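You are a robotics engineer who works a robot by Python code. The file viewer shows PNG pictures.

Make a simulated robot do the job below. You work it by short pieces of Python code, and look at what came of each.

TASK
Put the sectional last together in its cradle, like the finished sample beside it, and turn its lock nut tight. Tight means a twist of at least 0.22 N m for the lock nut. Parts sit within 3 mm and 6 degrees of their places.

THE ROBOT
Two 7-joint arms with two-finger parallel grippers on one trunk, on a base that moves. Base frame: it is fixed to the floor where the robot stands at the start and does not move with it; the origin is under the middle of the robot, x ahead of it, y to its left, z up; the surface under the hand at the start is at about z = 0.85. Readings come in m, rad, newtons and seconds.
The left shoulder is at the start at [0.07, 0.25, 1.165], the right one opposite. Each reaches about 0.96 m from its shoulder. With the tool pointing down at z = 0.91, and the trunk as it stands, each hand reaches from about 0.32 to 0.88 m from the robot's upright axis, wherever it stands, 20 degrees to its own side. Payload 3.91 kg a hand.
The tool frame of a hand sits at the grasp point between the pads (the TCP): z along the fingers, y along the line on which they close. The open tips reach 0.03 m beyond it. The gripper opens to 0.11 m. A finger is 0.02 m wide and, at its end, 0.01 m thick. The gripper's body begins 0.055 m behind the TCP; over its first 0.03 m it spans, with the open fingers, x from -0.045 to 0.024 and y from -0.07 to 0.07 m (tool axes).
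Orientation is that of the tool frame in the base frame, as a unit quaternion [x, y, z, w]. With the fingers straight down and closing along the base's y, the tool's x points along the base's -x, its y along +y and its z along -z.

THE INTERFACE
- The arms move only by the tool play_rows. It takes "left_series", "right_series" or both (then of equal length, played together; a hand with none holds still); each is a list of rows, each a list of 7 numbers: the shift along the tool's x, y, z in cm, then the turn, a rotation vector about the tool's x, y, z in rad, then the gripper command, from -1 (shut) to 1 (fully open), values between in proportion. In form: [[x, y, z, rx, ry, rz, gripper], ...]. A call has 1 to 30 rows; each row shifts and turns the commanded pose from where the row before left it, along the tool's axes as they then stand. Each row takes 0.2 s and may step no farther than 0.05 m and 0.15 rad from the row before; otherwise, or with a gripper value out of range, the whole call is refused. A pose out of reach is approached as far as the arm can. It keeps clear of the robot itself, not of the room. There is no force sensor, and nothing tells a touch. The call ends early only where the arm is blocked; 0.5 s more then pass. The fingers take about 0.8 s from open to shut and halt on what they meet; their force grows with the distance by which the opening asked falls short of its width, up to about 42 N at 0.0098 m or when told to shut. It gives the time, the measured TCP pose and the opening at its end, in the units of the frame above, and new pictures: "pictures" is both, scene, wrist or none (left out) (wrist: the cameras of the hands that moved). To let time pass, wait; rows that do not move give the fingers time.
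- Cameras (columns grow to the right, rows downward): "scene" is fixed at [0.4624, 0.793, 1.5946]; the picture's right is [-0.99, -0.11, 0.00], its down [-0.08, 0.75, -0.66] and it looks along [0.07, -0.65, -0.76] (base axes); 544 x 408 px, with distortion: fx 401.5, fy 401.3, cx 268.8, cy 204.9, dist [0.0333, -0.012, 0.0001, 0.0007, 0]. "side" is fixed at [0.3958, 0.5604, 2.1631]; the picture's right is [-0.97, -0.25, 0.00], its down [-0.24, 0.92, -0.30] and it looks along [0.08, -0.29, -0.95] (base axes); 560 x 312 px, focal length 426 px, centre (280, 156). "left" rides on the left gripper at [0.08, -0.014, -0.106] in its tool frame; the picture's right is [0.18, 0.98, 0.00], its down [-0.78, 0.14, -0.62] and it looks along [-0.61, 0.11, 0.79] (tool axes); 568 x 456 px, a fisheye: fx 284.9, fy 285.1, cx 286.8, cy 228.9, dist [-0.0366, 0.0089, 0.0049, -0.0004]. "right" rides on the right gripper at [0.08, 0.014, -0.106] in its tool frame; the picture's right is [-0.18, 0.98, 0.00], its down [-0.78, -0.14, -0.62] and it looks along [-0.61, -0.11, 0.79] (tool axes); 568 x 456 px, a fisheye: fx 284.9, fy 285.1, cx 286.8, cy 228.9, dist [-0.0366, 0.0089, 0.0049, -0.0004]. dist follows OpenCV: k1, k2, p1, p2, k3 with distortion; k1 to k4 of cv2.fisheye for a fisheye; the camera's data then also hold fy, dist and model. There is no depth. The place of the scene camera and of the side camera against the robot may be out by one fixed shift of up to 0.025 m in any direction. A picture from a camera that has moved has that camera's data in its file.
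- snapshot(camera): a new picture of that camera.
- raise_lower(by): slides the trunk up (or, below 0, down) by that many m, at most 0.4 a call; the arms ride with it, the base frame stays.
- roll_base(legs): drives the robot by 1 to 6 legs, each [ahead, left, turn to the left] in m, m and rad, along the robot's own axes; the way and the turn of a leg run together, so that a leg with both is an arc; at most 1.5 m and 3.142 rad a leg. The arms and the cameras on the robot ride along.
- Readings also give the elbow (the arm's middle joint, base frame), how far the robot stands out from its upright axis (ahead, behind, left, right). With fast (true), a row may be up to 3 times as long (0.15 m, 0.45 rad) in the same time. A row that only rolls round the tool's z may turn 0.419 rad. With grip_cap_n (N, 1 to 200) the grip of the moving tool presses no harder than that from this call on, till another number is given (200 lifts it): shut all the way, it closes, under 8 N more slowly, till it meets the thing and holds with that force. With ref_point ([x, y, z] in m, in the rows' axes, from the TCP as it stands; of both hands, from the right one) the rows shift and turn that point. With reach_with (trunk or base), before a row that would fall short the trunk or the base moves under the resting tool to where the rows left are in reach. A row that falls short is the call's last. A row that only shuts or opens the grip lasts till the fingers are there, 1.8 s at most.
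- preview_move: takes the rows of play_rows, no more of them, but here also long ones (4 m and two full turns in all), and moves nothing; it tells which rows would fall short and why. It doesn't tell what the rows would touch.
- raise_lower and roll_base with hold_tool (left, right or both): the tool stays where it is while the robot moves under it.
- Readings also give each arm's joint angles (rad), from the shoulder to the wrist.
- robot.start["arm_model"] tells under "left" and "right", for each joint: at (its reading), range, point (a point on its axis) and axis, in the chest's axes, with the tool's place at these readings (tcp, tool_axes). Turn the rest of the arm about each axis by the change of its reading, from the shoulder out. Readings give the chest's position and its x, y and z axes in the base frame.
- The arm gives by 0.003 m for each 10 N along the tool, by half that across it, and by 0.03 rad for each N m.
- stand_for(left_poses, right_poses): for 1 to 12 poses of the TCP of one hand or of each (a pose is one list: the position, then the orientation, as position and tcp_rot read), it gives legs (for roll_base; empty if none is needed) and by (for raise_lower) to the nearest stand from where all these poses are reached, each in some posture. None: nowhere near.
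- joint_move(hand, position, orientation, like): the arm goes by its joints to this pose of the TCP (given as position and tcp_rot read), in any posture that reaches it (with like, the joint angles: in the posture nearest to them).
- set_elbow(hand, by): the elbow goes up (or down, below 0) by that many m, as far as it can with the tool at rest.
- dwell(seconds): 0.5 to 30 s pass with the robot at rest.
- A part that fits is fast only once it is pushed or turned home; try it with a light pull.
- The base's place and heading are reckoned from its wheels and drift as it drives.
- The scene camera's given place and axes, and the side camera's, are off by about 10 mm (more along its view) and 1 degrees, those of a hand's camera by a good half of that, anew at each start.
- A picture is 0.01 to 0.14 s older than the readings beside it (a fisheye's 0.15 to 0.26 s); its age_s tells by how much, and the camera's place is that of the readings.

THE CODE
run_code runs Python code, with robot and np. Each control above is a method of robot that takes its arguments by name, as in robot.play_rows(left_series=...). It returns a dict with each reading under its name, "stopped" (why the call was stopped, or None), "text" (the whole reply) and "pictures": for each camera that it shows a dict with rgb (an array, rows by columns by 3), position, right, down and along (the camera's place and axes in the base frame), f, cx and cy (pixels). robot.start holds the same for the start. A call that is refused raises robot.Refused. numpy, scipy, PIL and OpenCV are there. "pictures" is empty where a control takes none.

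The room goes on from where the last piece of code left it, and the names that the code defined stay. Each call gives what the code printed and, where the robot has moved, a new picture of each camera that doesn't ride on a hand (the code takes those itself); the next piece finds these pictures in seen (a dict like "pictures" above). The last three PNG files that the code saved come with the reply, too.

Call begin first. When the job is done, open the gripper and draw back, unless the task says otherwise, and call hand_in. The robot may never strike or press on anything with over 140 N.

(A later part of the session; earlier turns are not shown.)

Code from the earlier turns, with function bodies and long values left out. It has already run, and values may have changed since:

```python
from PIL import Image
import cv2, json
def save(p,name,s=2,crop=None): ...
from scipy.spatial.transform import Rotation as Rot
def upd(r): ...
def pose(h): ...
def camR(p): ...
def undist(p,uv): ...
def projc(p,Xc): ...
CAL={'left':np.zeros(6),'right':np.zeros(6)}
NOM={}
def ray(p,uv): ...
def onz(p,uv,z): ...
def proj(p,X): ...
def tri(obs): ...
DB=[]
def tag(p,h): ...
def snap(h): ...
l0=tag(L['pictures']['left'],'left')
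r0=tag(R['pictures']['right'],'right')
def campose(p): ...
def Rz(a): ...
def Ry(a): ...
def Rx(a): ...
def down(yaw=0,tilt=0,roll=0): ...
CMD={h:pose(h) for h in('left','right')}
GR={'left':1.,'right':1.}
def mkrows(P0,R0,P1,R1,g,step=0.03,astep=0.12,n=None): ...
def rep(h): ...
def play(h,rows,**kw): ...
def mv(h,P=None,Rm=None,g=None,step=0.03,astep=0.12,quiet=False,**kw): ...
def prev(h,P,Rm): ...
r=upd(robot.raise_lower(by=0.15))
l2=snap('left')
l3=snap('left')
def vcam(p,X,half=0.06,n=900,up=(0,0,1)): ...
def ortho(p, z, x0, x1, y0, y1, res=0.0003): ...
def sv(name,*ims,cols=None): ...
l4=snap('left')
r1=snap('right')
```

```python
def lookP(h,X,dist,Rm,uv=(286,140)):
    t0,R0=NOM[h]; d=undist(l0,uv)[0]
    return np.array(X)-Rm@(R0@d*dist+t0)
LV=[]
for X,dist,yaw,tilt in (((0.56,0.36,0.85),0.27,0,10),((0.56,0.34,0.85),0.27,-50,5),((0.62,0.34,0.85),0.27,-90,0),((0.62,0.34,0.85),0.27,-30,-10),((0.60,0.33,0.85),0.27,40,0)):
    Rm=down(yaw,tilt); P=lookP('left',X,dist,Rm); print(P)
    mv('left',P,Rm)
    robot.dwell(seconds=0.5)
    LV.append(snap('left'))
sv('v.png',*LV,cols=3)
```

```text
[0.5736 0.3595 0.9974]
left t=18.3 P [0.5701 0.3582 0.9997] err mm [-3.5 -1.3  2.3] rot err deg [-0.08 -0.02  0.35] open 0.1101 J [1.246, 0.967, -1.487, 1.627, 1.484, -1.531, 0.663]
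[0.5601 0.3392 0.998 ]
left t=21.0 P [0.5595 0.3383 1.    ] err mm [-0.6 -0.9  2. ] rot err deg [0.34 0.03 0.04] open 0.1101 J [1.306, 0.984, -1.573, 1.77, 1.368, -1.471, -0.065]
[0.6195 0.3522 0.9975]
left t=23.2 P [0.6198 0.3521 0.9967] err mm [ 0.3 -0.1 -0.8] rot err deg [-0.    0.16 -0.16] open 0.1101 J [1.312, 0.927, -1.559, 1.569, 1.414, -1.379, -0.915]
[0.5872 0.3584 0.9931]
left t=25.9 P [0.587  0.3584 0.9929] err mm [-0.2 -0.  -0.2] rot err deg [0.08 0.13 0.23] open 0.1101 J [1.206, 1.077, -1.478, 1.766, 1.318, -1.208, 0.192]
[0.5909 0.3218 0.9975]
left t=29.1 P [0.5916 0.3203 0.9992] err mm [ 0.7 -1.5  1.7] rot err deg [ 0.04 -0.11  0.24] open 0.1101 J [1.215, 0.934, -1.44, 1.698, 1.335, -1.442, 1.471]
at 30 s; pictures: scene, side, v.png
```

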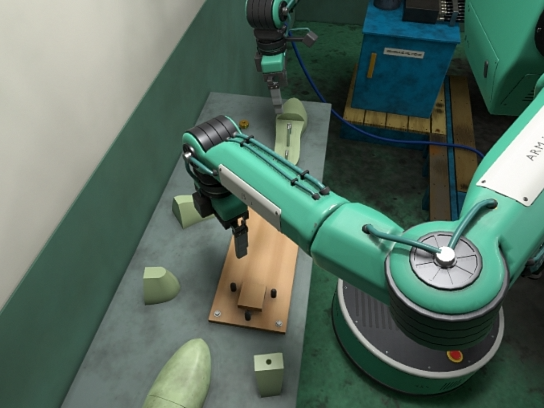

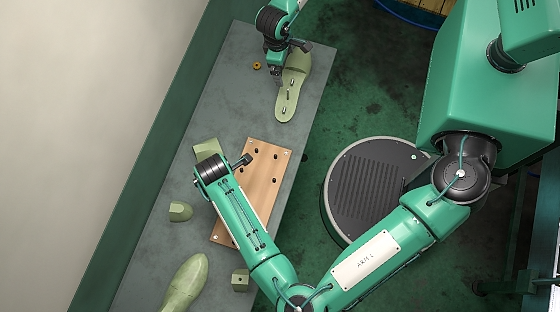

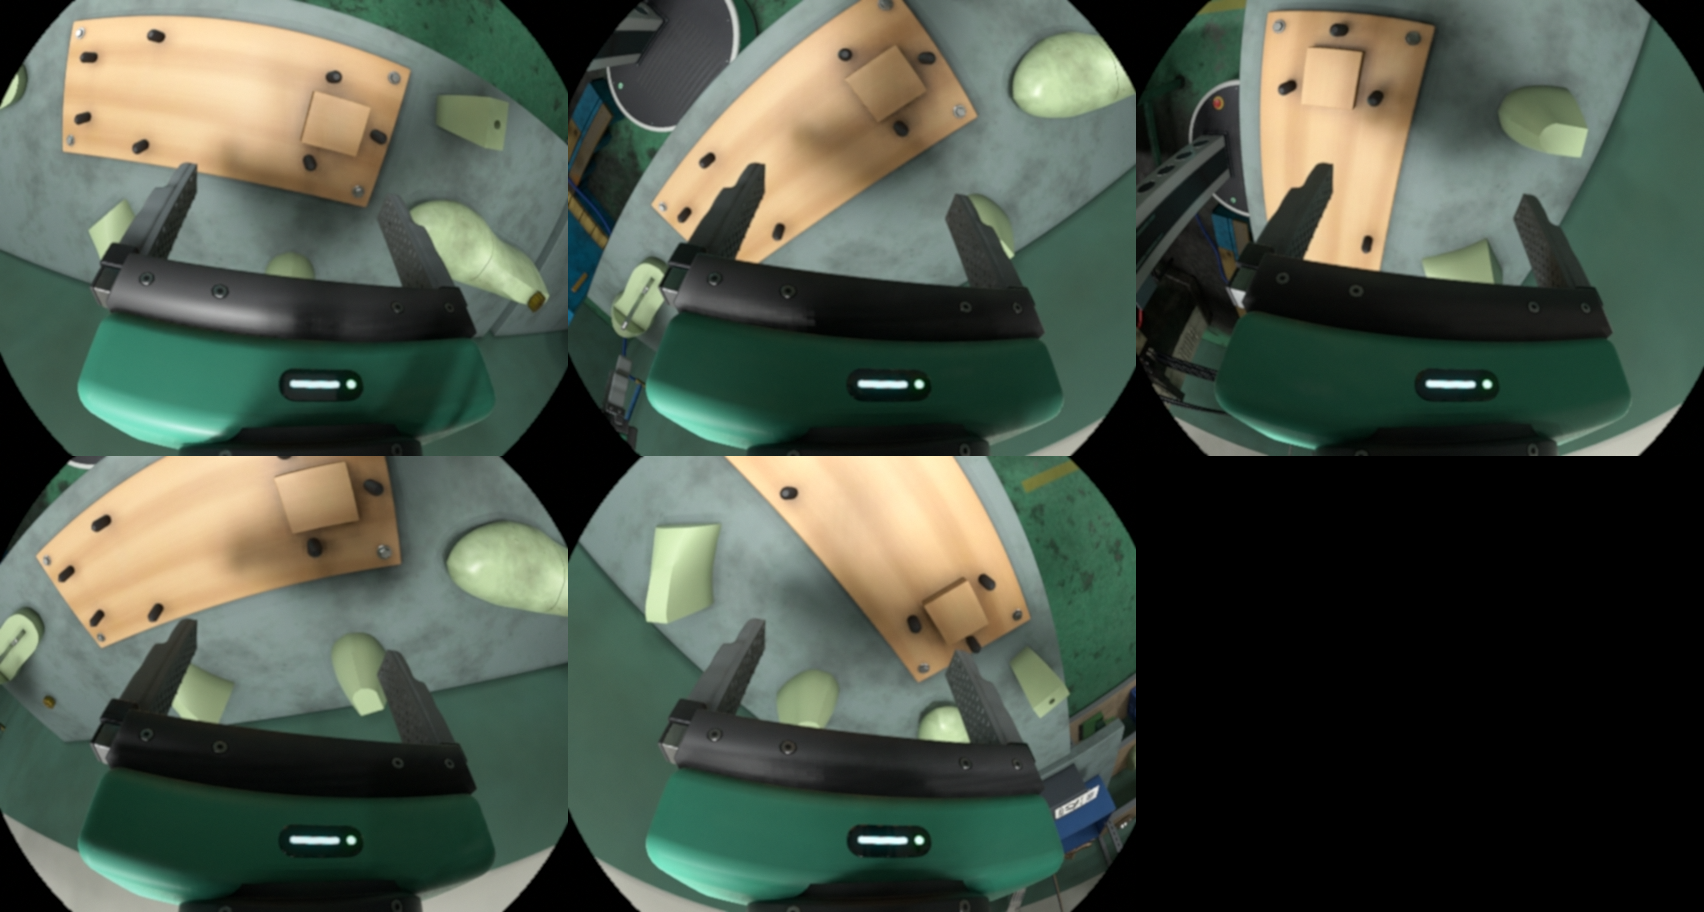

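```python
for X,dist,yaw,tilt in (((0.72,0.42,0.87),0.25,0,0),((0.72,0.42,0.87),0.25,60,0)):
    Rm=down(yaw,tilt); P=lookP('left',X,dist,Rm); print(P)
    mv('left',P,Rm); LV.append(snap('left'))
mv('left',[0.50,0.60,1.08],down(0,0))
RV=[]
for X,dist,yaw,tilt in (((0.53,0.24,0.85),0.28,0,10),((0.58,0.22,0.85),0.28,50,5),((0.60,0.22,0.85),0.28,90,0),((0.69,0.20,0.86),0.26,20,-5),((0.62,0.18,0.85),0.28,-40,0)):
    Rm=down(yaw,tilt); P=lookP('right',X,dist,Rm); print(P)
    mv('right',P,Rm)
    RV.append(snap('right'))
sv('v.png',*RV,cols=3); sv('l.png',*LV[-2:])
```

```text
[0.7145 0.4207 0.9987]
left t=31.5 P [0.7137 0.4215 0.9975] err mm [-0.8  0.8 -1.2] rot err deg [0.   0.23 0.23] open 0.1101 J [1.286, 0.78, -1.433, 1.107, 1.415, -1.422, 0.328]
[0.7167 0.4156 0.9987]
left t=33.8 P [0.7165 0.4151 0.9999] err mm [-0.2 -0.5  1.2] rot err deg [0.04 0.16 0.16] open 0.1101 J [1.279, 0.77, -1.414, 1.105, 1.401, -1.435, 1.381]
left t=36.3 P [0.4983 0.597  1.0786] err mm [-1.7 -3.  -1.4] rot err deg [-0.11 -0.23  0.46] open 0.1101 J [1.236, 1.466, -1.36, 1.658, 1.524, -1.445, 0.199]
[0.5429 0.2447 1.0055]
right t=39.8 P [0.5435 0.2451 1.0112] err mm [0.6 0.4 5.7] rot err deg [-0.11 -0.13  0.01] open 0.1099 J [1.335, -0.339, -1.6, 0.878, -1.614, 1.524, -1.925]
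[0.5759 0.2225 1.006 ]
right t=41.9 P [0.5749 0.2245 1.0073] err mm [-1.   2.   1.3] rot err deg [-0.03 -0.09 -0.05] open 0.1099 J [1.375, -0.328, -1.672, 0.867, -1.662, 1.503, -2.803]
[0.5953 0.2057 1.0053]
right t=43.0 P [0.5811 0.2172 1.0076] err mm [-14.2  11.5   2.3] rot err deg [ -3.44   0.98 -27.83] open 0.1099 J [1.45, -0.312, -1.798, 0.902, -1.532, 1.408, -3.004]
[0.6706 0.1966 0.9954]
right t=45.5 P [0.642  0.1719 0.9995] err mm [-28.6 -24.7   4.1] rot err deg [ -3.47   1.09 -28.17] open 0.1099 J [1.452, -0.257, -1.831, 0.841, -1.583, 1.354, -1.878]
[0.6121 0.1928 1.0053]
right t=47.8 P [0.5912 0.1953 1.0064] err mm [-20.9   2.5   1.1] rot err deg [ -3.34   0.97 -28.04] open 0.1099 J [1.461, -0.255, -1.799, 0.958, -1.536, 1.4, -0.733]
at 48 s; pictures: scene, side, v.png, l.png
```

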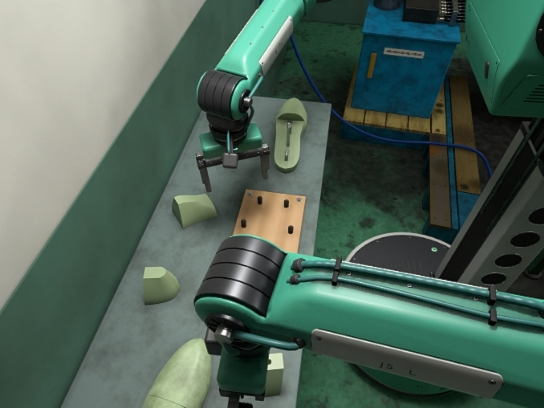

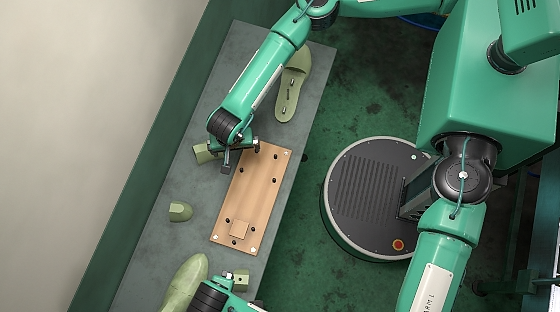

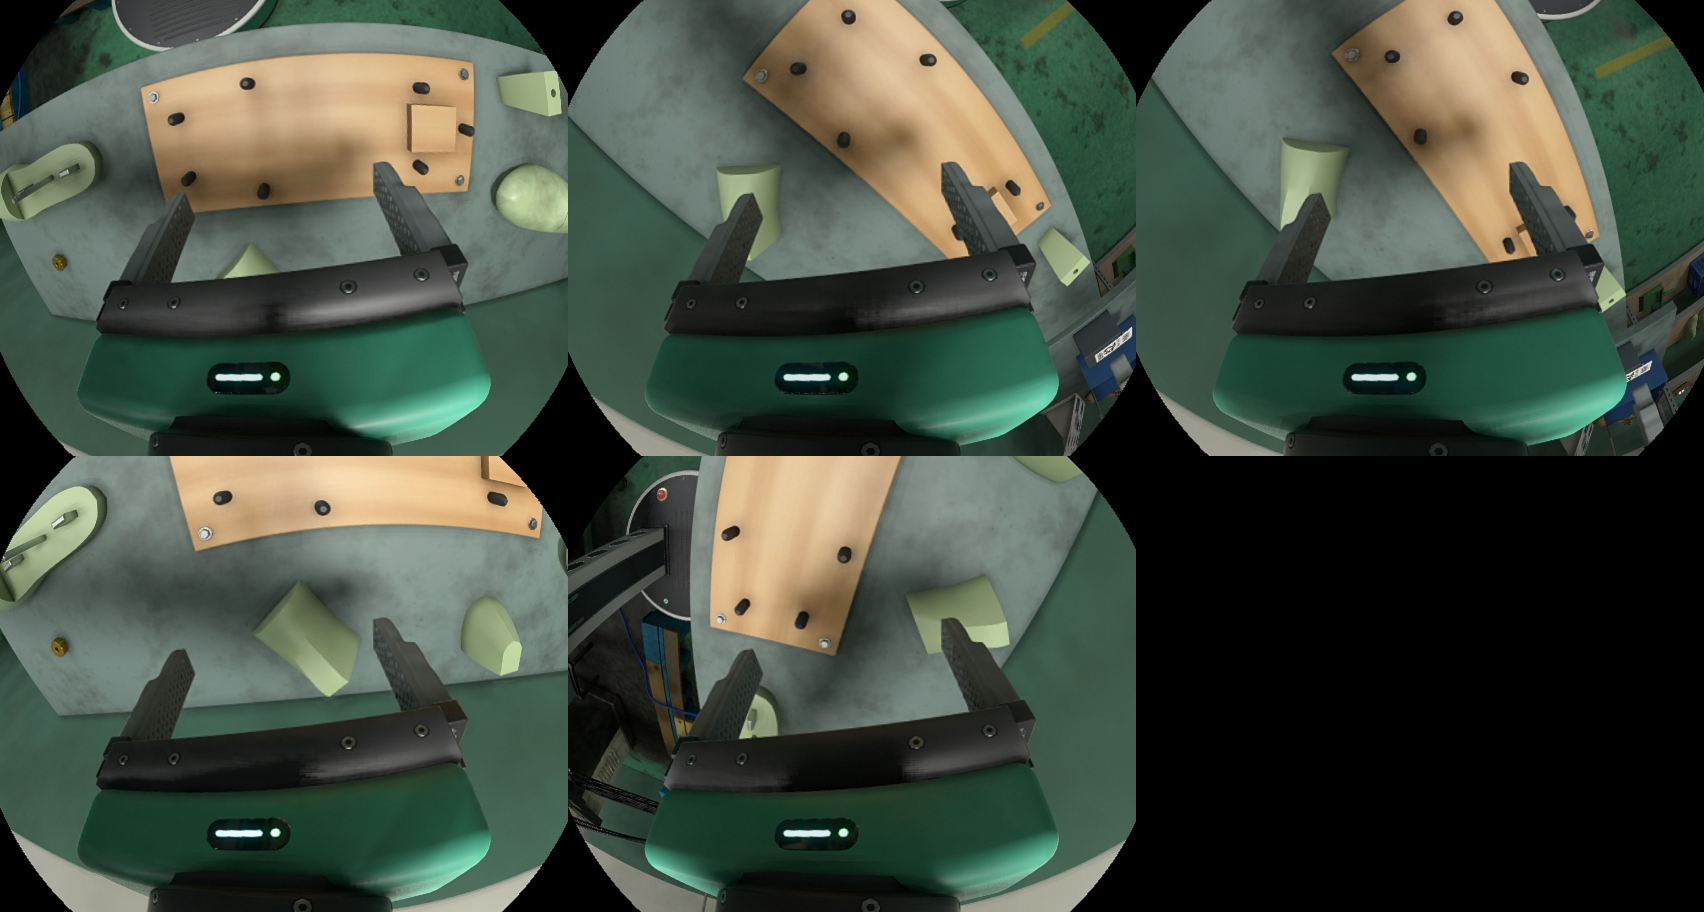

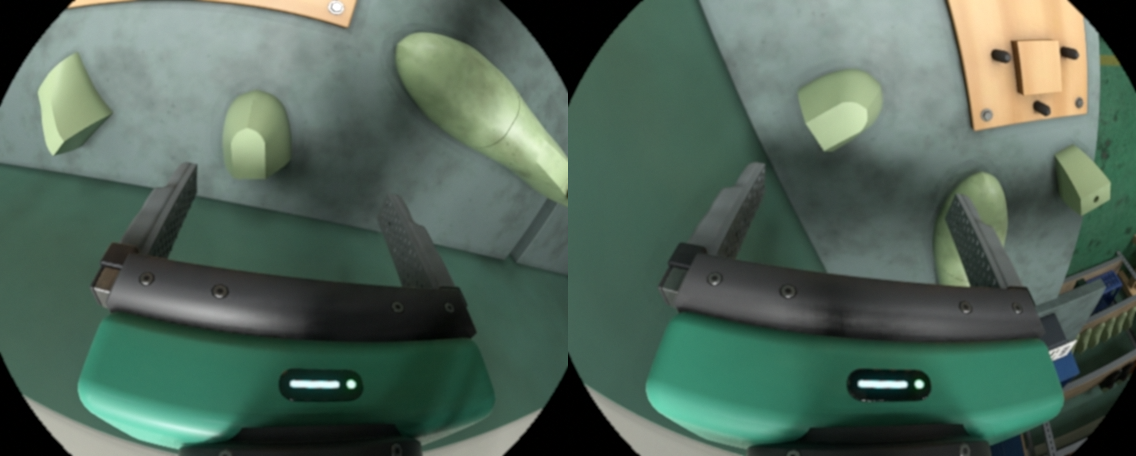

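```python
def play(h,rows,**kw):
    for i in range(0,len(rows),30):
        r=upd(robot.play_rows(**{h+'_series':rows[i:i+30]},**kw))
        first=[l for l in r['text'].split('\n') if not any(l.startswith(s) for s in('clock','left_','right_','trunk travel','robot x','stands out','chest','left joints','right joints'))]
        if first: print('MSG',first)
        if r['stopped'] or any('short' in l for l in first):
            print('STOPPED',r['stopped']); CMD[h]=pose(h); raise RuntimeError('stopped/short')
    return r
def mv(h,P=None,Rm=None,g=None,step=0.03,astep=0.12,quiet=False,chk=True,**kw):
    P0,R0=CMD[h]
    P=P0 if P is None else np.array(P,float); Rm=R0 if Rm is None else Rm
    if g is not None: GR[h]=g
    rows=mkrows(P0,R0,P,Rm,GR[h],step,astep)
    CMD[h]=(P,Rm)
    r=play(h,rows,**kw)
    if not quiet: rep(h)
    Pm,Rq=pose(h)
    if chk and (np.linalg.norm(Pm-P)>0.009 or Rot.from_matrix(Rq@Rm.T).magnitude()>0.035):
        print(r['text']); CMD[h]=pose(h); raise RuntimeError('off target')
    return r
CMD['right']=pose('right')
for X,dist,yaw,tilt in (((0.69,0.20,0.86),0.25,-20,0),((0.52,-0.08,0.86),0.27,-90,0),((0.51,-0.12,0.86),0.26,-40,10),((0.50,-0.10,0.87),0.26,0,-25),((0.52,-0.12,0.86),0.27,60,0)):
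    Rm=down(yaw,tilt); P=lookP('right',X,dist,Rm); print(P)
    mv('right',P,Rm)
    RV.append(snap('right'))
sv('v.png',*RV[-5:],cols=3)
```

```text
[0.6871 0.2041 0.9872]
MSG ['right hand out of reach, approached as far as the arm can: row 7 (row 7: joint 2 at its end (1 is at the shoulder); short by 0.01 m and 0.087 rad)']
STOPPED None
Traceback (most recent call last):
  File "code9", line 25, in <module>
    mv('right',P,Rm)
    ~~^^^^^^^^^^^^^^
  File "code9", line 16, in mv
    r=play(h,rows,**kw)
  File "code9", line 8, in play
    print('STOPPED',r['stopped']); CMD[h]=pose(h); raise RuntimeError('stopped/short')
                                                   ^^^^^^^^^^^^^^^^^^^^^^^^^^^^^^^^^^^
RuntimeError: stopped/short
at 50 s; pictures: scene, side
```

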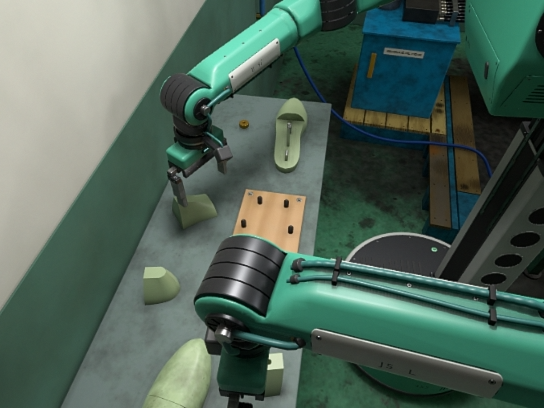

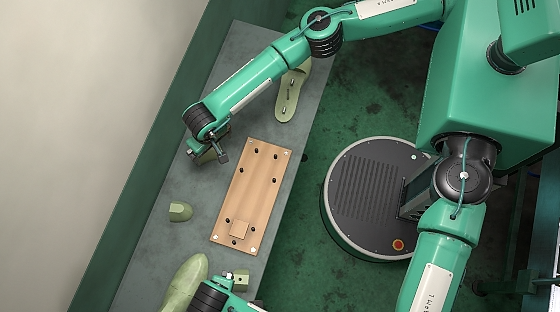

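```python
rep('right'); RV.append(snap('right'))
for X,dist,yaw,tilt in (((0.52,-0.08,0.86),0.28,-90,0),((0.51,-0.12,0.86),0.27,-40,10),((0.50,-0.10,0.87),0.28,0,-25),((0.52,-0.12,0.86),0.28,60,0)):
    Rm=down(yaw,tilt); P=lookP('right',X,dist,Rm); print(P)
    mv('right',P,Rm)
    RV.append(snap('right'))
sv('v.png',*RV[-5:],cols=3)
```

```text
right t=50.4 P [0.6621 0.2019 0.9937] err mm [0. 0. 0.] rot err deg [0. 0. 0.] open 0.1099 J [1.342, -0.38, -1.599, 0.541, -1.738, 1.421, -1.658]
[ 0.5247 -0.0657  1.0153]
right t=53.7 P [ 0.5267 -0.0674  1.0162] err mm [ 2.  -1.7  0.9] rot err deg [ 0.08  0.08 -0.  ] open 0.1099 J [1.271, 0.497, -1.529, 1.829, -1.852, 1.538, -0.241]
[ 0.5238 -0.1262  1.0056]
right t=55.8 P [ 0.5225 -0.1274  1.0062] err mm [-1.3 -1.2  0.6] rot err deg [-0.   -0.12  0.21] open 0.1099 J [1.257, 0.665, -1.524, 1.826, -1.682, 1.442, -1.299]
[ 0.4214 -0.0953  1.0047]
right t=58.5 P [ 0.4212 -0.0951  1.0053] err mm [-0.2  0.2  0.6] rot err deg [0.11 0.04 0.02] open 0.1099 J [1.293, 0.599, -1.813, 2.325, -2.442, 1.546, -1.326]
[ 0.5087 -0.13    1.0153]
right t=60.9 P [ 0.5094 -0.1304  1.0149] err mm [ 0.7 -0.4 -0.4] rot err deg [0.13 0.47 0.1 ] open 0.1099 J [1.531, 0.637, -1.861, 1.943, -1.712, 1.29, -2.859]
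at 61 s; pictures: scene, side, v.png
```

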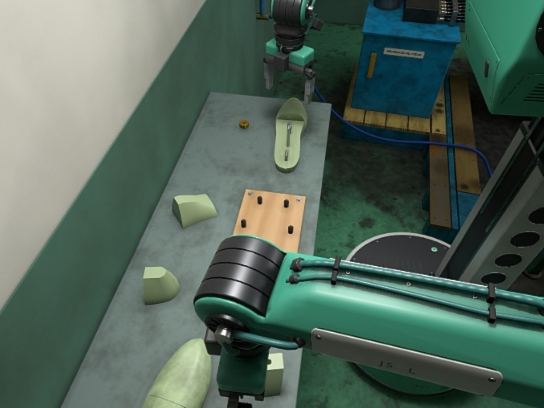

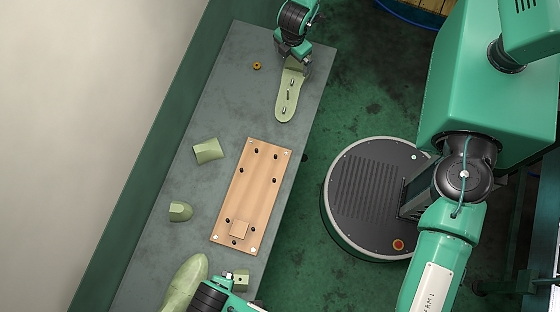

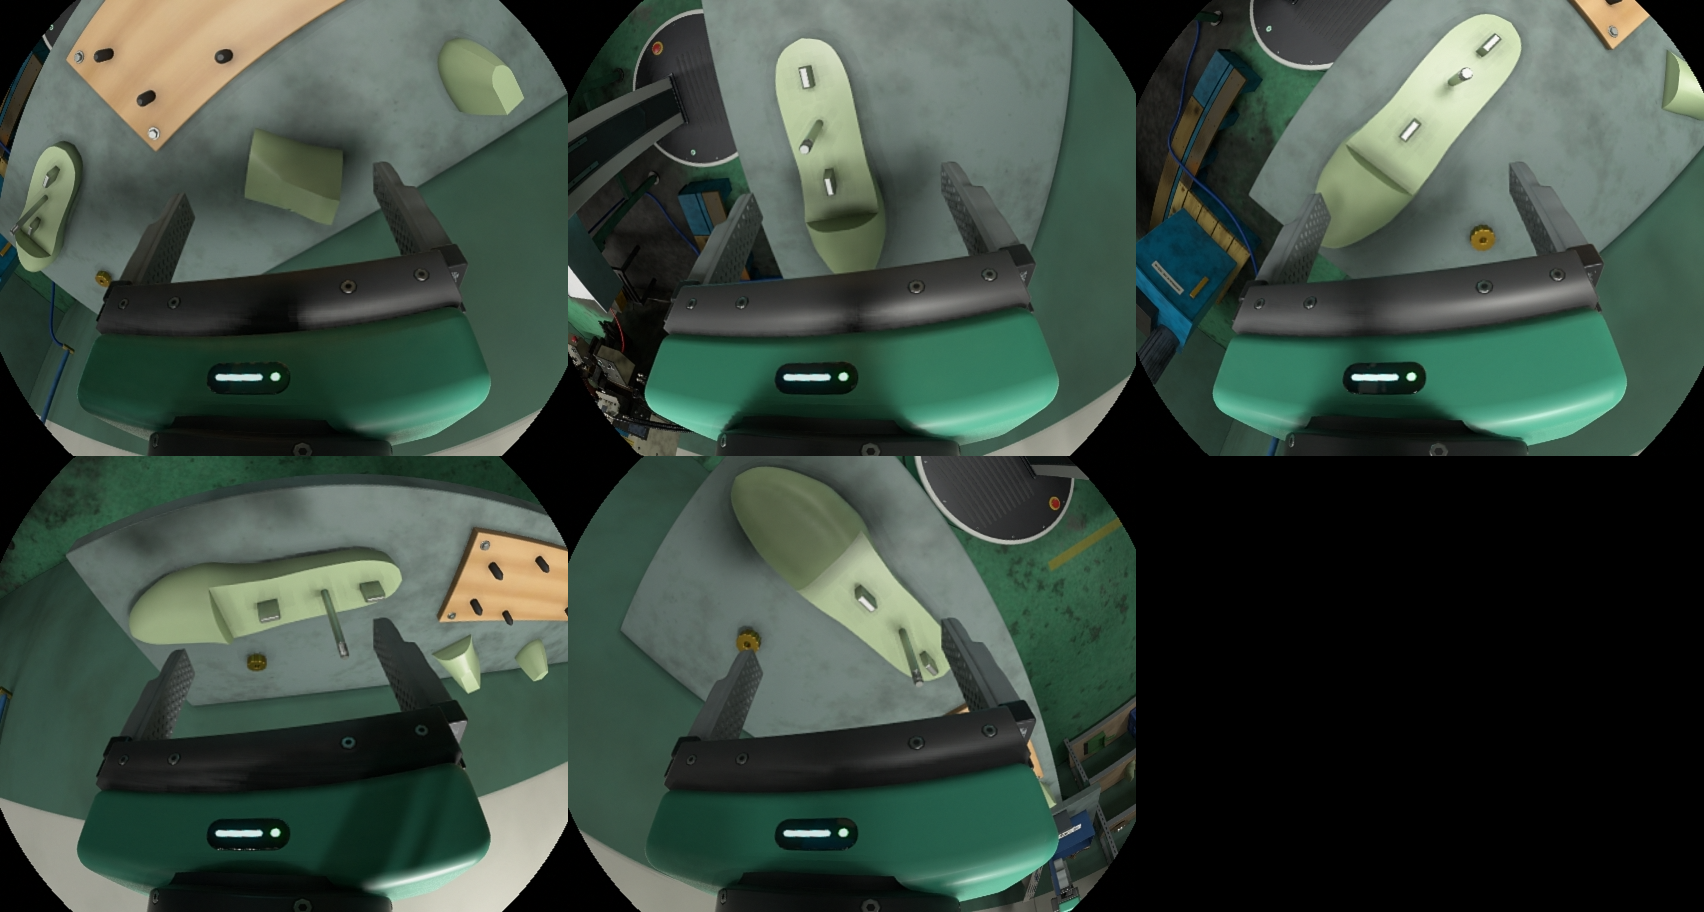

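```python
sv('v.png',vcam(RV[-2],[0.5,-0.07,0.89],0.085,900),vcam(RV[-4],[0.5,-0.07,0.89],0.085,900))
O=[ortho(p,0.838,0.36,0.84,-0.33,0.62,0.0012) for p in (RV[0],RV[3],r1,LV[0])]
sv('o.png',*O,cols=2)
print([(p['id'],p['hand']) for p in DB])
```

```text
[(0, 'left'), (1, 'right'), (2, 'left'), (3, 'left'), (4, 'left'), (5, 'left'), (6, 'right'), (7, 'left'), (8, 'left'), (9, 'left'), (10, 'left'), (11, 'left'), (12, 'left'), (13, 'left'), (14, 'right'), (15, 'right'), (16, 'right'), (17, 'right'), (18, 'right'), (19, 'right'), (20, 'right'), (21, 'right'), (22, 'right'), (23, 'right')]
at 61 s; pictures: v.png, o.png
```

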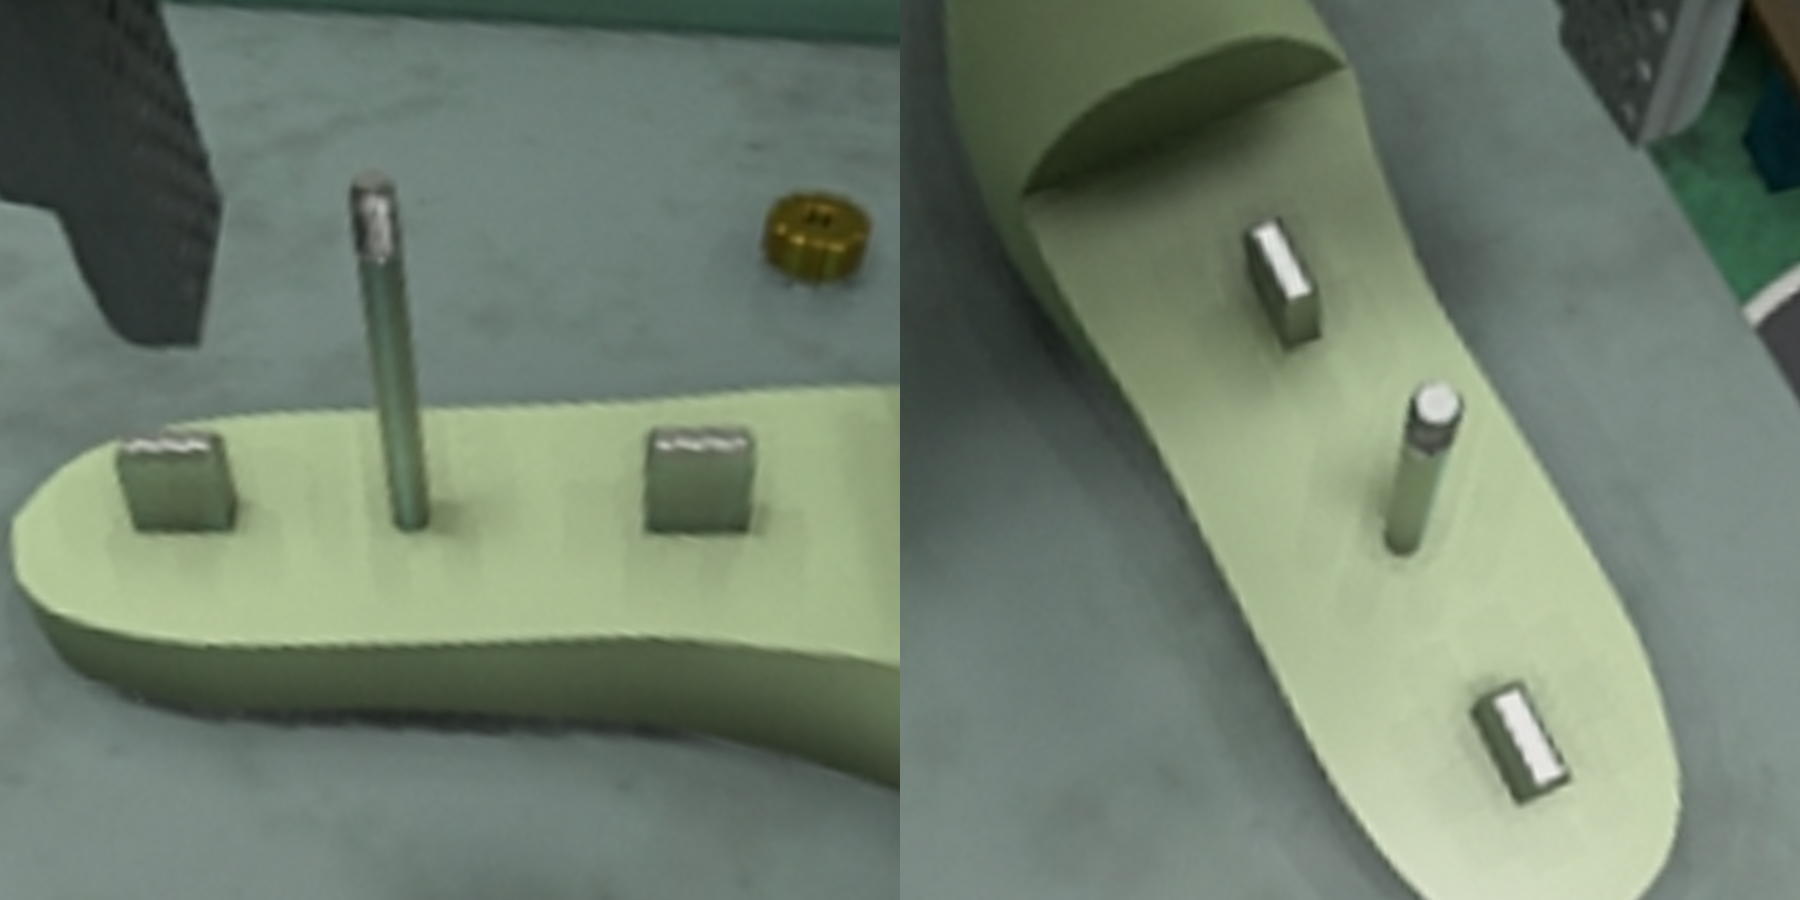

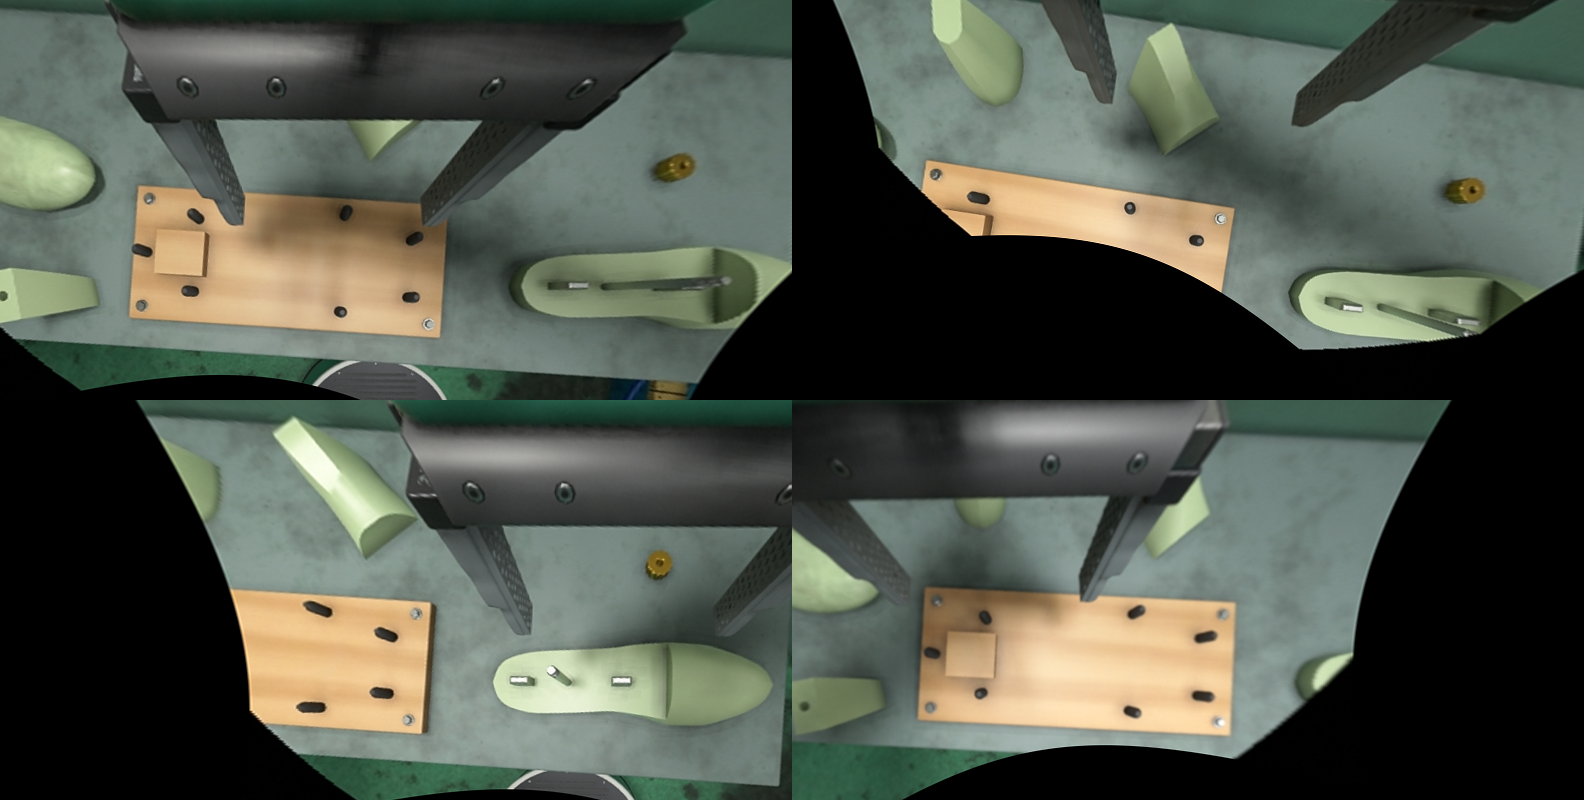

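```python
def snap(h,wait=0.6):
    if wait: upd(robot.dwell(seconds=wait))
    p=robot.snapshot(camera=h)['pictures'][h]
    if h in('left','right'):
        p=tag(p,h); p['still']=True
    return p
RV=[]
RV.append(snap('right')); rep('right')
for X,dist,yaw,tilt in (((0.50,-0.10,0.87),0.28,0,-25),((0.51,-0.12,0.86),0.27,0,12),((0.52,-0.08,0.86),0.28,-90,0),((0.55,0.08,0.85),0.28,-130,0),((0.56,0.16,0.85),0.28,-50,5),((0.53,0.20,0.85),0.28,0,10),((0.58,0.18,0.85),0.28,45,0),((0.58,0.05,0.85),0.36,10,0)):
    Rm=down(yaw,tilt); P=lookP('right',X,dist,Rm)
    mv('right',P,Rm)
    RV.append(snap('right')); rep('right')
sv('v.png',*RV,cols=3)
```

```text
right t=61.5 P [ 0.5093 -0.1305  1.0151] err mm [ 0.6 -0.5 -0.2] rot err deg [ 0.03  0.41 -0.25] open 0.1099 J [1.531, 0.637, -1.861, 1.943, -1.716, 1.29, -2.855]
right t=63.9 P [ 0.4247 -0.0932  1.0071] err mm [3.3 2.1 2.4] rot err deg [-0.17  0.18 -0.27] open 0.1099 J [1.326, 0.586, -1.838, 2.32, -2.423, 1.534, -1.306]
right t=64.5 P [ 0.4248 -0.0934  1.007 ] err mm [3.4 1.9 2.3] rot err deg [-0.2   0.4  -0.16] open 0.1099 J [1.326, 0.586, -1.838, 2.32, -2.421, 1.532, -1.307]
right t=66.1 P [ 0.5306 -0.1146  1.0053] err mm [0.9 1.3 0.3] rot err deg [-0.1   0.4   0.13] open 0.1099 J [1.379, 0.564, -1.672, 1.723, -1.567, 1.478, -1.983]
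right t=66.7 P [ 0.5304 -0.1146  1.0053] err mm [0.7 1.3 0.3] rot err deg [-0.11  0.29  0.01] open 0.1099 J [1.379, 0.564, -1.674, 1.724, -1.571, 1.477, -1.981]
right t=69.9 P [ 0.5248 -0.0663  1.0129] err mm [ 0.1 -0.6 -2.4] rot err deg [-0.16  0.32 -0.16] open 0.1099 J [1.368, 0.494, -1.651, 1.831, -1.789, 1.45, -0.211]
right t=70.5 P [ 0.5252 -0.0664  1.0132] err mm [ 0.5 -0.7 -2.1] rot err deg [-0.16  0.32 -0.08] open 0.1099 J [1.368, 0.494, -1.651, 1.829, -1.787, 1.45, -0.215]
right t=72.2 P [0.5641 0.0871 1.0026] err mm [ 1.3 -0.8 -2.7] rot err deg [-0.03  0.62  0.05] open 0.1099 J [1.319, 0.098, -1.59, 1.426, -1.808, 1.494, 0.468]
right t=72.8 P [0.5641 0.0876 1.0026] err mm [ 1.3 -0.3 -2.7] rot err deg [-0.09  0.46  0.05] open 0.1099 J [1.319, 0.098, -1.59, 1.426, -1.808, 1.492, 0.466]
right t=76.2 P [0.562  0.1622 1.0067] err mm [-1.2 -1.4  0.7] rot err deg [-0.03  0.32  0.16] open 0.1099 J [1.349, -0.066, -1.621, 1.234, -1.695, 1.414, -0.963]
right t=76.8 P [0.5619 0.1623 1.0066] err mm [-1.3 -1.3  0.6] rot err deg [-0.18  0.27  0.06] open 0.1099 J [1.349, -0.066, -1.621, 1.232, -1.695, 1.415, -0.963]
right t=78.9 P [0.543  0.2043 1.0041] err mm [ 0.1 -0.4 -1.4] rot err deg [-0.23  0.33  0.02] open 0.1099 J [1.346, -0.22, -1.63, 1.037, -1.587, 1.508, -1.885]
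right t=79.5 P [0.5432 0.2046 1.0038] err mm [ 0.3 -0.1 -1.7] rot err deg [-0.24  0.21 -0.09] open 0.1099 J [1.346, -0.22, -1.63, 1.035, -1.588, 1.506, -1.883]
right t=81.2 P [0.5651 0.1715 1.0053] err mm [-1.4 -1.7 -0. ] rot err deg [ 0.06  0.15 -0.33] open 0.1099 J [1.396, -0.124, -1.695, 1.192, -1.693, 1.41, -2.588]
right t=81.8 P [0.5656 0.1717 1.0056] err mm [-0.9 -1.5  0.3] rot err deg [-0.03  0.36 -0.08] open 0.1099 J [1.396, -0.124, -1.695, 1.19, -1.693, 1.412, -2.592]
right t=83.5 P [0.5375 0.0512 1.0815] err mm [-0.1 -1.2  1. ] rot err deg [0.1  0.12 0.1 ] open 0.1099 J [1.494, 0.213, -1.625, 1.644, -1.651, 1.501, -1.883]
right t=84.1 P [0.5378 0.0512 1.0815] err mm [ 0.2 -1.2  1. ] rot err deg [0.1  0.12 0.33] open 0.1099 J [1.494, 0.211, -1.625, 1.641, -1.651, 1.501, -1.887]
at 84 s; pictures: scene, side, v.png
```

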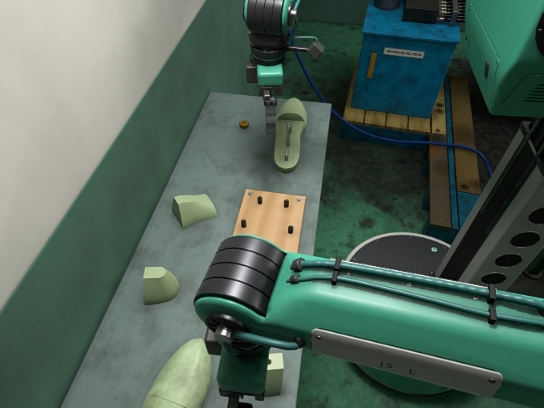

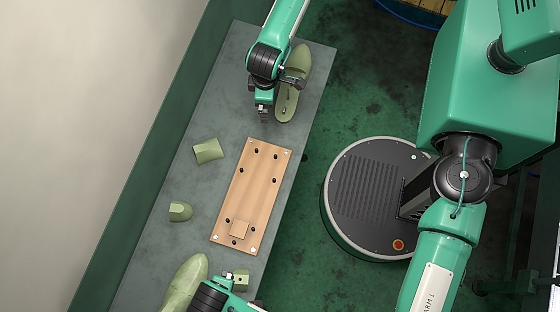

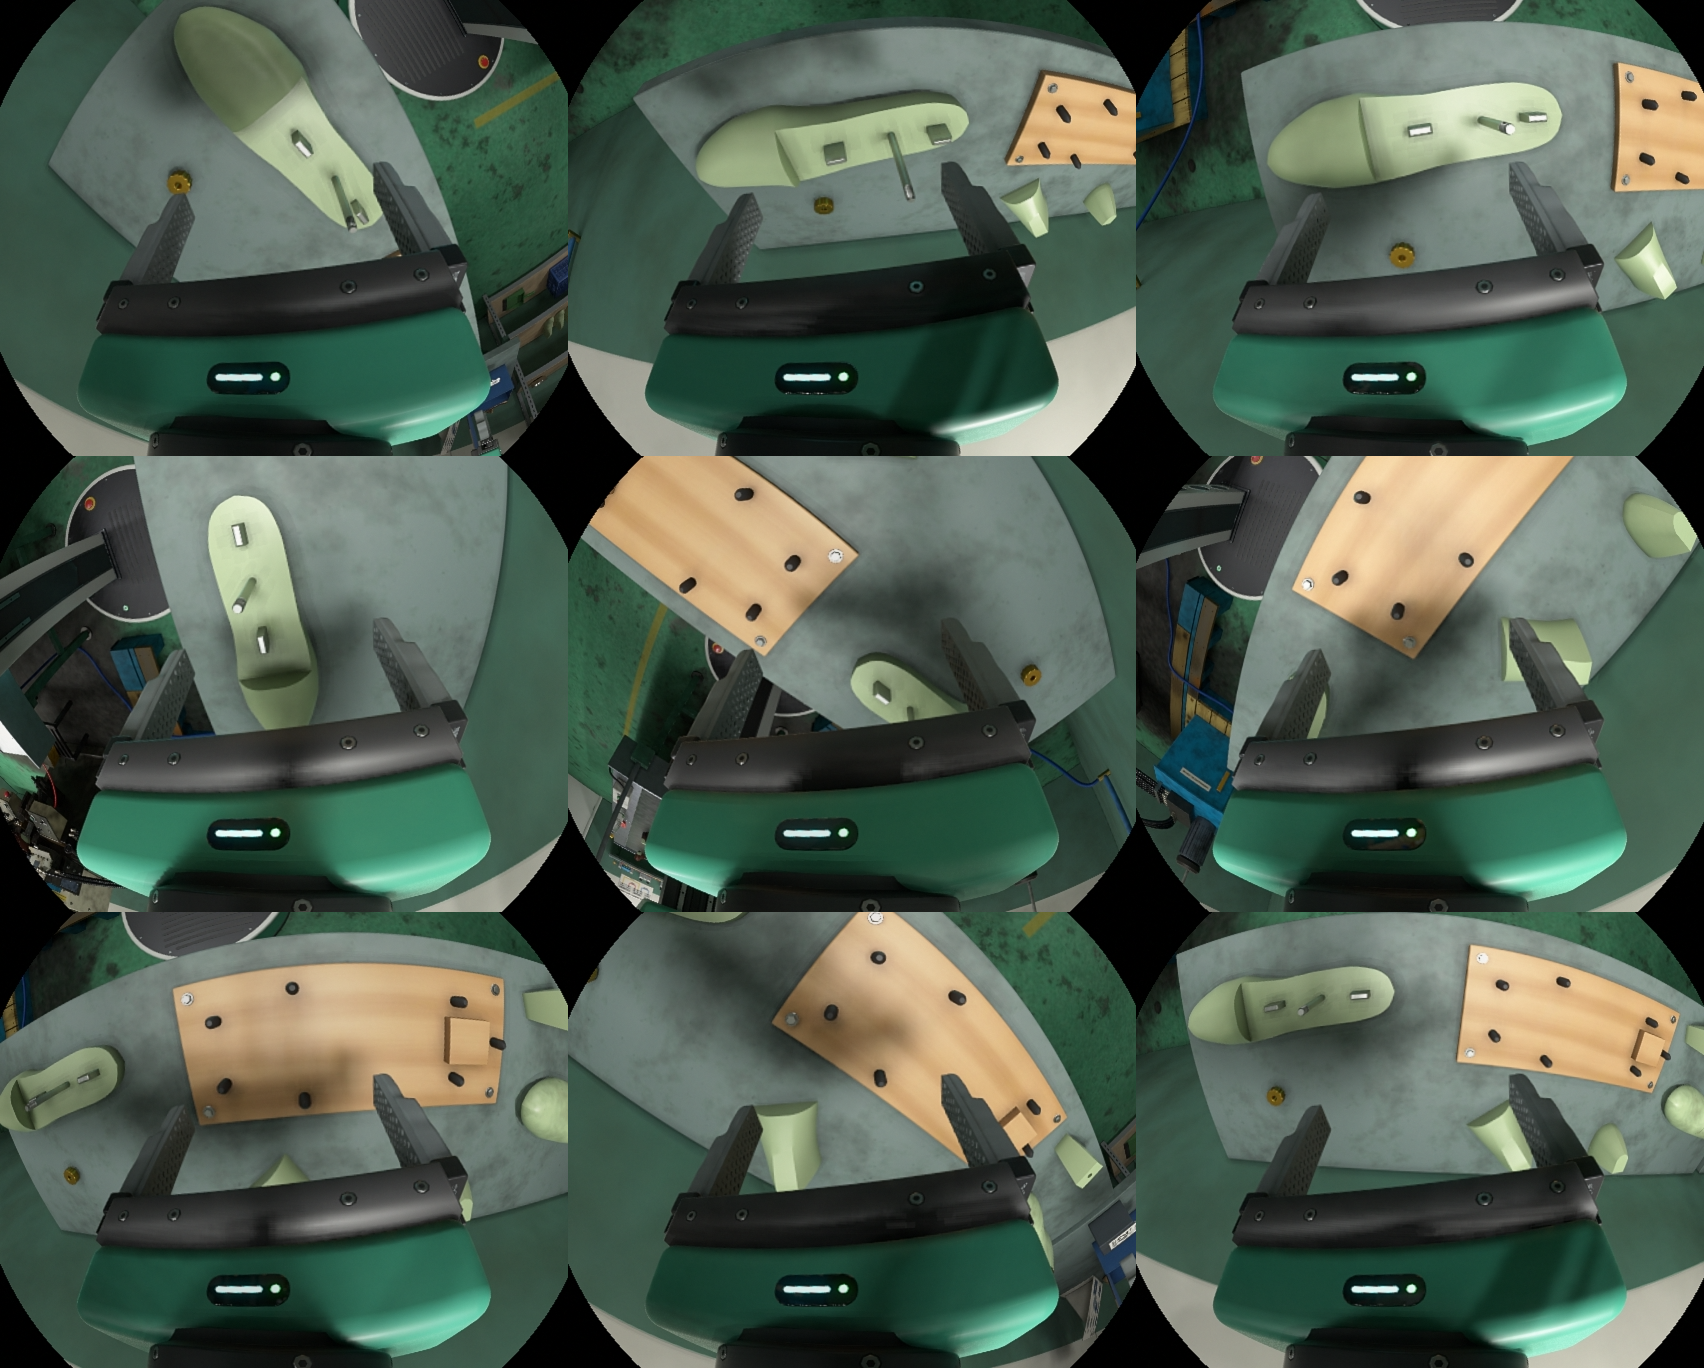

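```python
from scipy.optimize import least_squares
from scipy import ndimage as ndi
def campose(p):
    h=p.get('hand'); o=np.array(p['position']); 
    if '_R' not in p:
        U,_,Vt=np.linalg.svd(camR(p)); p['_R']=U@Vt
    Rm=p['_R']
    if h is None: return o,Rm
    c=CAL[h]+p.get('d',0)
    return o+Rm@c[:3], Rm@Rot.from_rotvec(c[3:6]).as_matrix()
GM={}
m=np.zeros((456,568),np.uint8)
cv2.fillPoly(m,[np.array([(0,456),(60,400),(85,285),(100,238),(120,230),(152,180),(182,157),(202,157),(202,200),(176,255),(395,278),(372,215),(385,188),(402,190),(432,222),(470,283),(485,335),(510,400),(568,456)])],1); GM['left']=m
m=np.zeros((456,568),np.uint8)
cv2.fillPoly(m,[np.array([(0,456),(60,400),(90,320),(100,278),(118,272),(143,220),(172,188),(190,188),(200,218),(178,276),(395,250),(368,195),(368,157),(394,157),(422,184),(446,238),(472,245),(475,315),(505,400),(568,456)])],1); GM['right']=m
def tablemask(p):
    im=cv2.GaussianBlur(p['rgb'],(0,0),1).astype(float); r,g,b=im[...,0],im[...,1],im[...,2]
    m=(g>55)&(b/(g+1)>0.88)&(b/(g+1)<1.08)&(r/(g+1)>0.78)&(r/(g+1)<1.0)&(GM[p['hand']]==0)
    yy,xx=np.mgrid[:456,:568]; m&=np.hypot(xx-286.8,yy-228.9)<300
    return ndi.binary_erosion(m,iterations=4)
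X0,X1,Y0,Y1,RES=0.40,0.80,-0.34,0.80,0.001
def orthoT(p,z):
    xs=np.arange(X1,X0,-RES); ys=np.arange(Y1,Y0,-RES); Y,X=np.meshgrid(ys,xs)
    W=np.c_[X.ravel(),Y.ravel(),np.full(X.size,z)]
    uv=proj(p,W).astype(np.float32).reshape(*X.shape,2)
    g=np.log(p['rgb'].astype(np.float32).mean(2)+5)
    im=cv2.remap(g,uv[...,0],uv[...,1],cv2.INTER_CUBIC); m=cv2.remap(tablemask(p).astype(np.uint8),uv[...,0],uv[...,1],cv2.INTER_NEAREST).astype(np.float32)
    o,_=campose(p); d=np.linalg.norm(W-o,axis=1).reshape(X.shape); fp=d/285*d/(o[2]-z)
    m*=fp<0.0032
    def nb(s): return cv2.GaussianBlur(im*m,(0,0),s)/(cv2.GaussianBlur(m,(0,0),s)+1e-6)
    return (nb(1.6)-nb(6))*m,m,fp,X,Y
def match(V,z,S=12,H=18):
    OT=[orthoT(p,z) for p in V]; X,Y=OT[0][3:]
    obs=[];pts=[]
    for i in range(H+S,X.shape[0]-H-S,20):
        for j in range(H+S,X.shape[1]-H-S,20):
            vs=[k for k,o in enumerate(OT) if o[1][i-H:i+H+1,j-H:j+H+1].min()>0]
            if len(vs)<2: continue
            k0=min(vs,key=lambda k:OT[k][2][i,j]); T=OT[k0][0][i-H:i+H+1,j-H:j+H+1]
            ob=[(k0,proj(V[k0],[X[i,j],Y[i,j],z])[0])]
            for k in vs:
                if k==k0: continue
                c=cv2.matchTemplate(OT[k][0][i-H-S:i+H+S+1,j-H-S:j+H+S+1],T,cv2.TM_CCOEFF_NORMED)
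                a,b=np.unravel_index(c.argmax(),c.shape)
                if c[a,b]<0.7 or min(a,b)==0 or max(a,b)==2*S: continue
                da=0.5*(c[a-1,b]-c[a+1,b])/(c[a-1,b]-2*c[a,b]+c[a+1,b]); db=0.5*(c[a,b-1]-c[a,b+1])/(c[a,b-1]-2*c[a,b]+c[a,b+1])
                ob.append((k,proj(V[k],[X[i,j]-(a+da-S)*RES,Y[i,j]-(b+db-S)*RES,z])[0]))
            if len(ob)>1:
                obs+=[(len(pts),k,uv) for k,uv in ob]; pts.append([X[i,j],Y[i,j]])
    return obs,np.array(pts),OT
def BA(V,obs,z,sp=0.0005,sr=0.002):
    pi=np.array([o[0] for o in obs]);vi=np.array([o[1] for o in obs]);uv=np.array([o[2] for o in obs]); n=pi.max()+1
    dc=undist(V[0],uv); cnt=np.bincount(pi)
    def f(x):
        CAL['left']=x[:6];CAL['right']=x[6:12]; W=np.zeros((len(pi),2))
        for k,p in enumerate(V):
            p['d']=x[13+6*k:19+6*k]; o,Rm=campose(p); s=vi==k; d=dc[s]@Rm.T
            W[s]=(o+d*((x[12]-o[2])/d[:,2])[:,None])[:,:2]
        M=np.c_[np.bincount(pi,W[:,0]),np.bincount(pi,W[:,1])]/cnt[:,None]
        e=(W-M[pi]).ravel()/0.0005
        e=np.sign(e)*np.sqrt(2*(np.sqrt(1+e**2)-1))
        return np.r_[e,x[:12]/np.tile([.006]*3+[.012]*3,2),x[13:]/np.tile([sp]*3+[sr]*3,len(V))]
    x0=np.r_[CAL['left'],CAL['right'],z,np.concatenate([p.get('d',np.zeros(6)) for p in V])]
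    s=least_squares(f,x0,x_scale=0.001); r=f(s.x)
    C=np.linalg.inv(s.jac.T@s.jac)
    print('n',len(pi),np.bincount(vi),'rms',r[:2*len(pi)].std()*0.5,'mm z',s.x[12]); print(CAL); print('sd',np.sqrt(np.diag(C))[:13])
    return s.x[12]
V=[l0,r0]+LV[:5]+RV
ZT=0.838
for it in range(3):
    obs,pts,OT=match(V,ZT,S=12 if it==0 else 5); ZT=BA(V,obs,ZT)
print(np.array([p['d'] for p in V])*1000)
```

```text
n 952 [ 62 121  80  60  36  82  20  31  11  28  73  85  37  39  74 113] rms 0.1865382743437947 mm z 0.8501114544262347
{'left': array([-0.0025,  0.0007, -0.0062, -0.0129, -0.0039,  0.0052]), 'right': array([ 0.0042,  0.0012, -0.0065, -0.009 ,  0.0075, -0.0051])}
sd [0.0005 0.0009 0.001  0.0013 0.0013 0.0014 0.0003 0.0008 0.001  0.001  0.001  0.0012 0.0012]
n 1076 [ 69 132  92  61  35  76  25  64  22  35  74  96  37  54  81 123] rms 0.16779145814475413 mm z 0.8501595455994994
{'left': array([-0.0028,  0.001 , -0.0065, -0.0123, -0.0028,  0.0057]), 'right': array([ 0.0041,  0.0011, -0.0065, -0.0096,  0.0081, -0.0054])}
sd [0.0004 0.0008 0.0009 0.0012 0.0013 0.0013 0.0003 0.0007 0.0009 0.0009 0.001  0.0012 0.0011]
n 1076 [ 69 132  90  60  36  74  26  64  22  35  74  96  38  55  81 124] rms 0.16764402510944096 mm z 0.8501730001208939
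{'left': array([-0.0028,  0.001 , -0.0065, -0.0122, -0.0029,  0.0057]), 'right': array([ 0.0041,  0.001 , -0.0066, -0.0096,  0.0081, -0.0054])}
sd [0.0004 0.0008 0.0009 0.0012 0.0013 0.0013 0.0003 0.0007 0.0009 0.0009 0.001  0.0012 0.0011]
[[ 0.5221  0.4372 -0.6483  0.1149  1.3557  0.7828]
 [ 0.6269 -0.5783  0.6067 -0.0019  0.1637 -1.6884]
 [-0.2344 -0.9976 -0.1863  1.7221 -1.2667  0.8397]
 [-0.5636 -0.31    0.1965  1.4764 -0.2931 -1.0727]
 [-0.1065  0.507   0.0668 -2.5961  0.3887 -0.3277]
 [ 0.844   0.3871  0.5221 -1.0242  1.4733 -0.064 ]
 [-0.481  -0.0167  0.0039 -0.0313 -1.7395  0.0003]
 [ 0.0475 -0.3221 -0.6452  1.7248  0.0341 -1.8633]
 [-0.0175 -0.2426 -0.0657  1.0658 -1.9889  1.4573]
 [ 0.1717  0.2789  0.4583 -2.1934  0.4437  0.0867]
 [ 0.2782 -0.1162 -0.1407 -0.0197 -0.2081  0.3969]
 [-0.8767 -0.6333  0.2778  1.4445 -1.0251  1.2293]
 [-0.1922  0.8684 -0.5894 -2.7002 -0.7831  0.7131]
 [-0.093   0.2943  0.5613 -0.6715  1.2722 -0.6233]
 [ 0.4275 -0.1507 -0.469   2.5042  1.3658  0.2484]
 [-0.3444  0.6087 -0.0396 -1.4196  0.9497 -0.1054]]
at 84 s; pictures: none, as the robot has not moved
```

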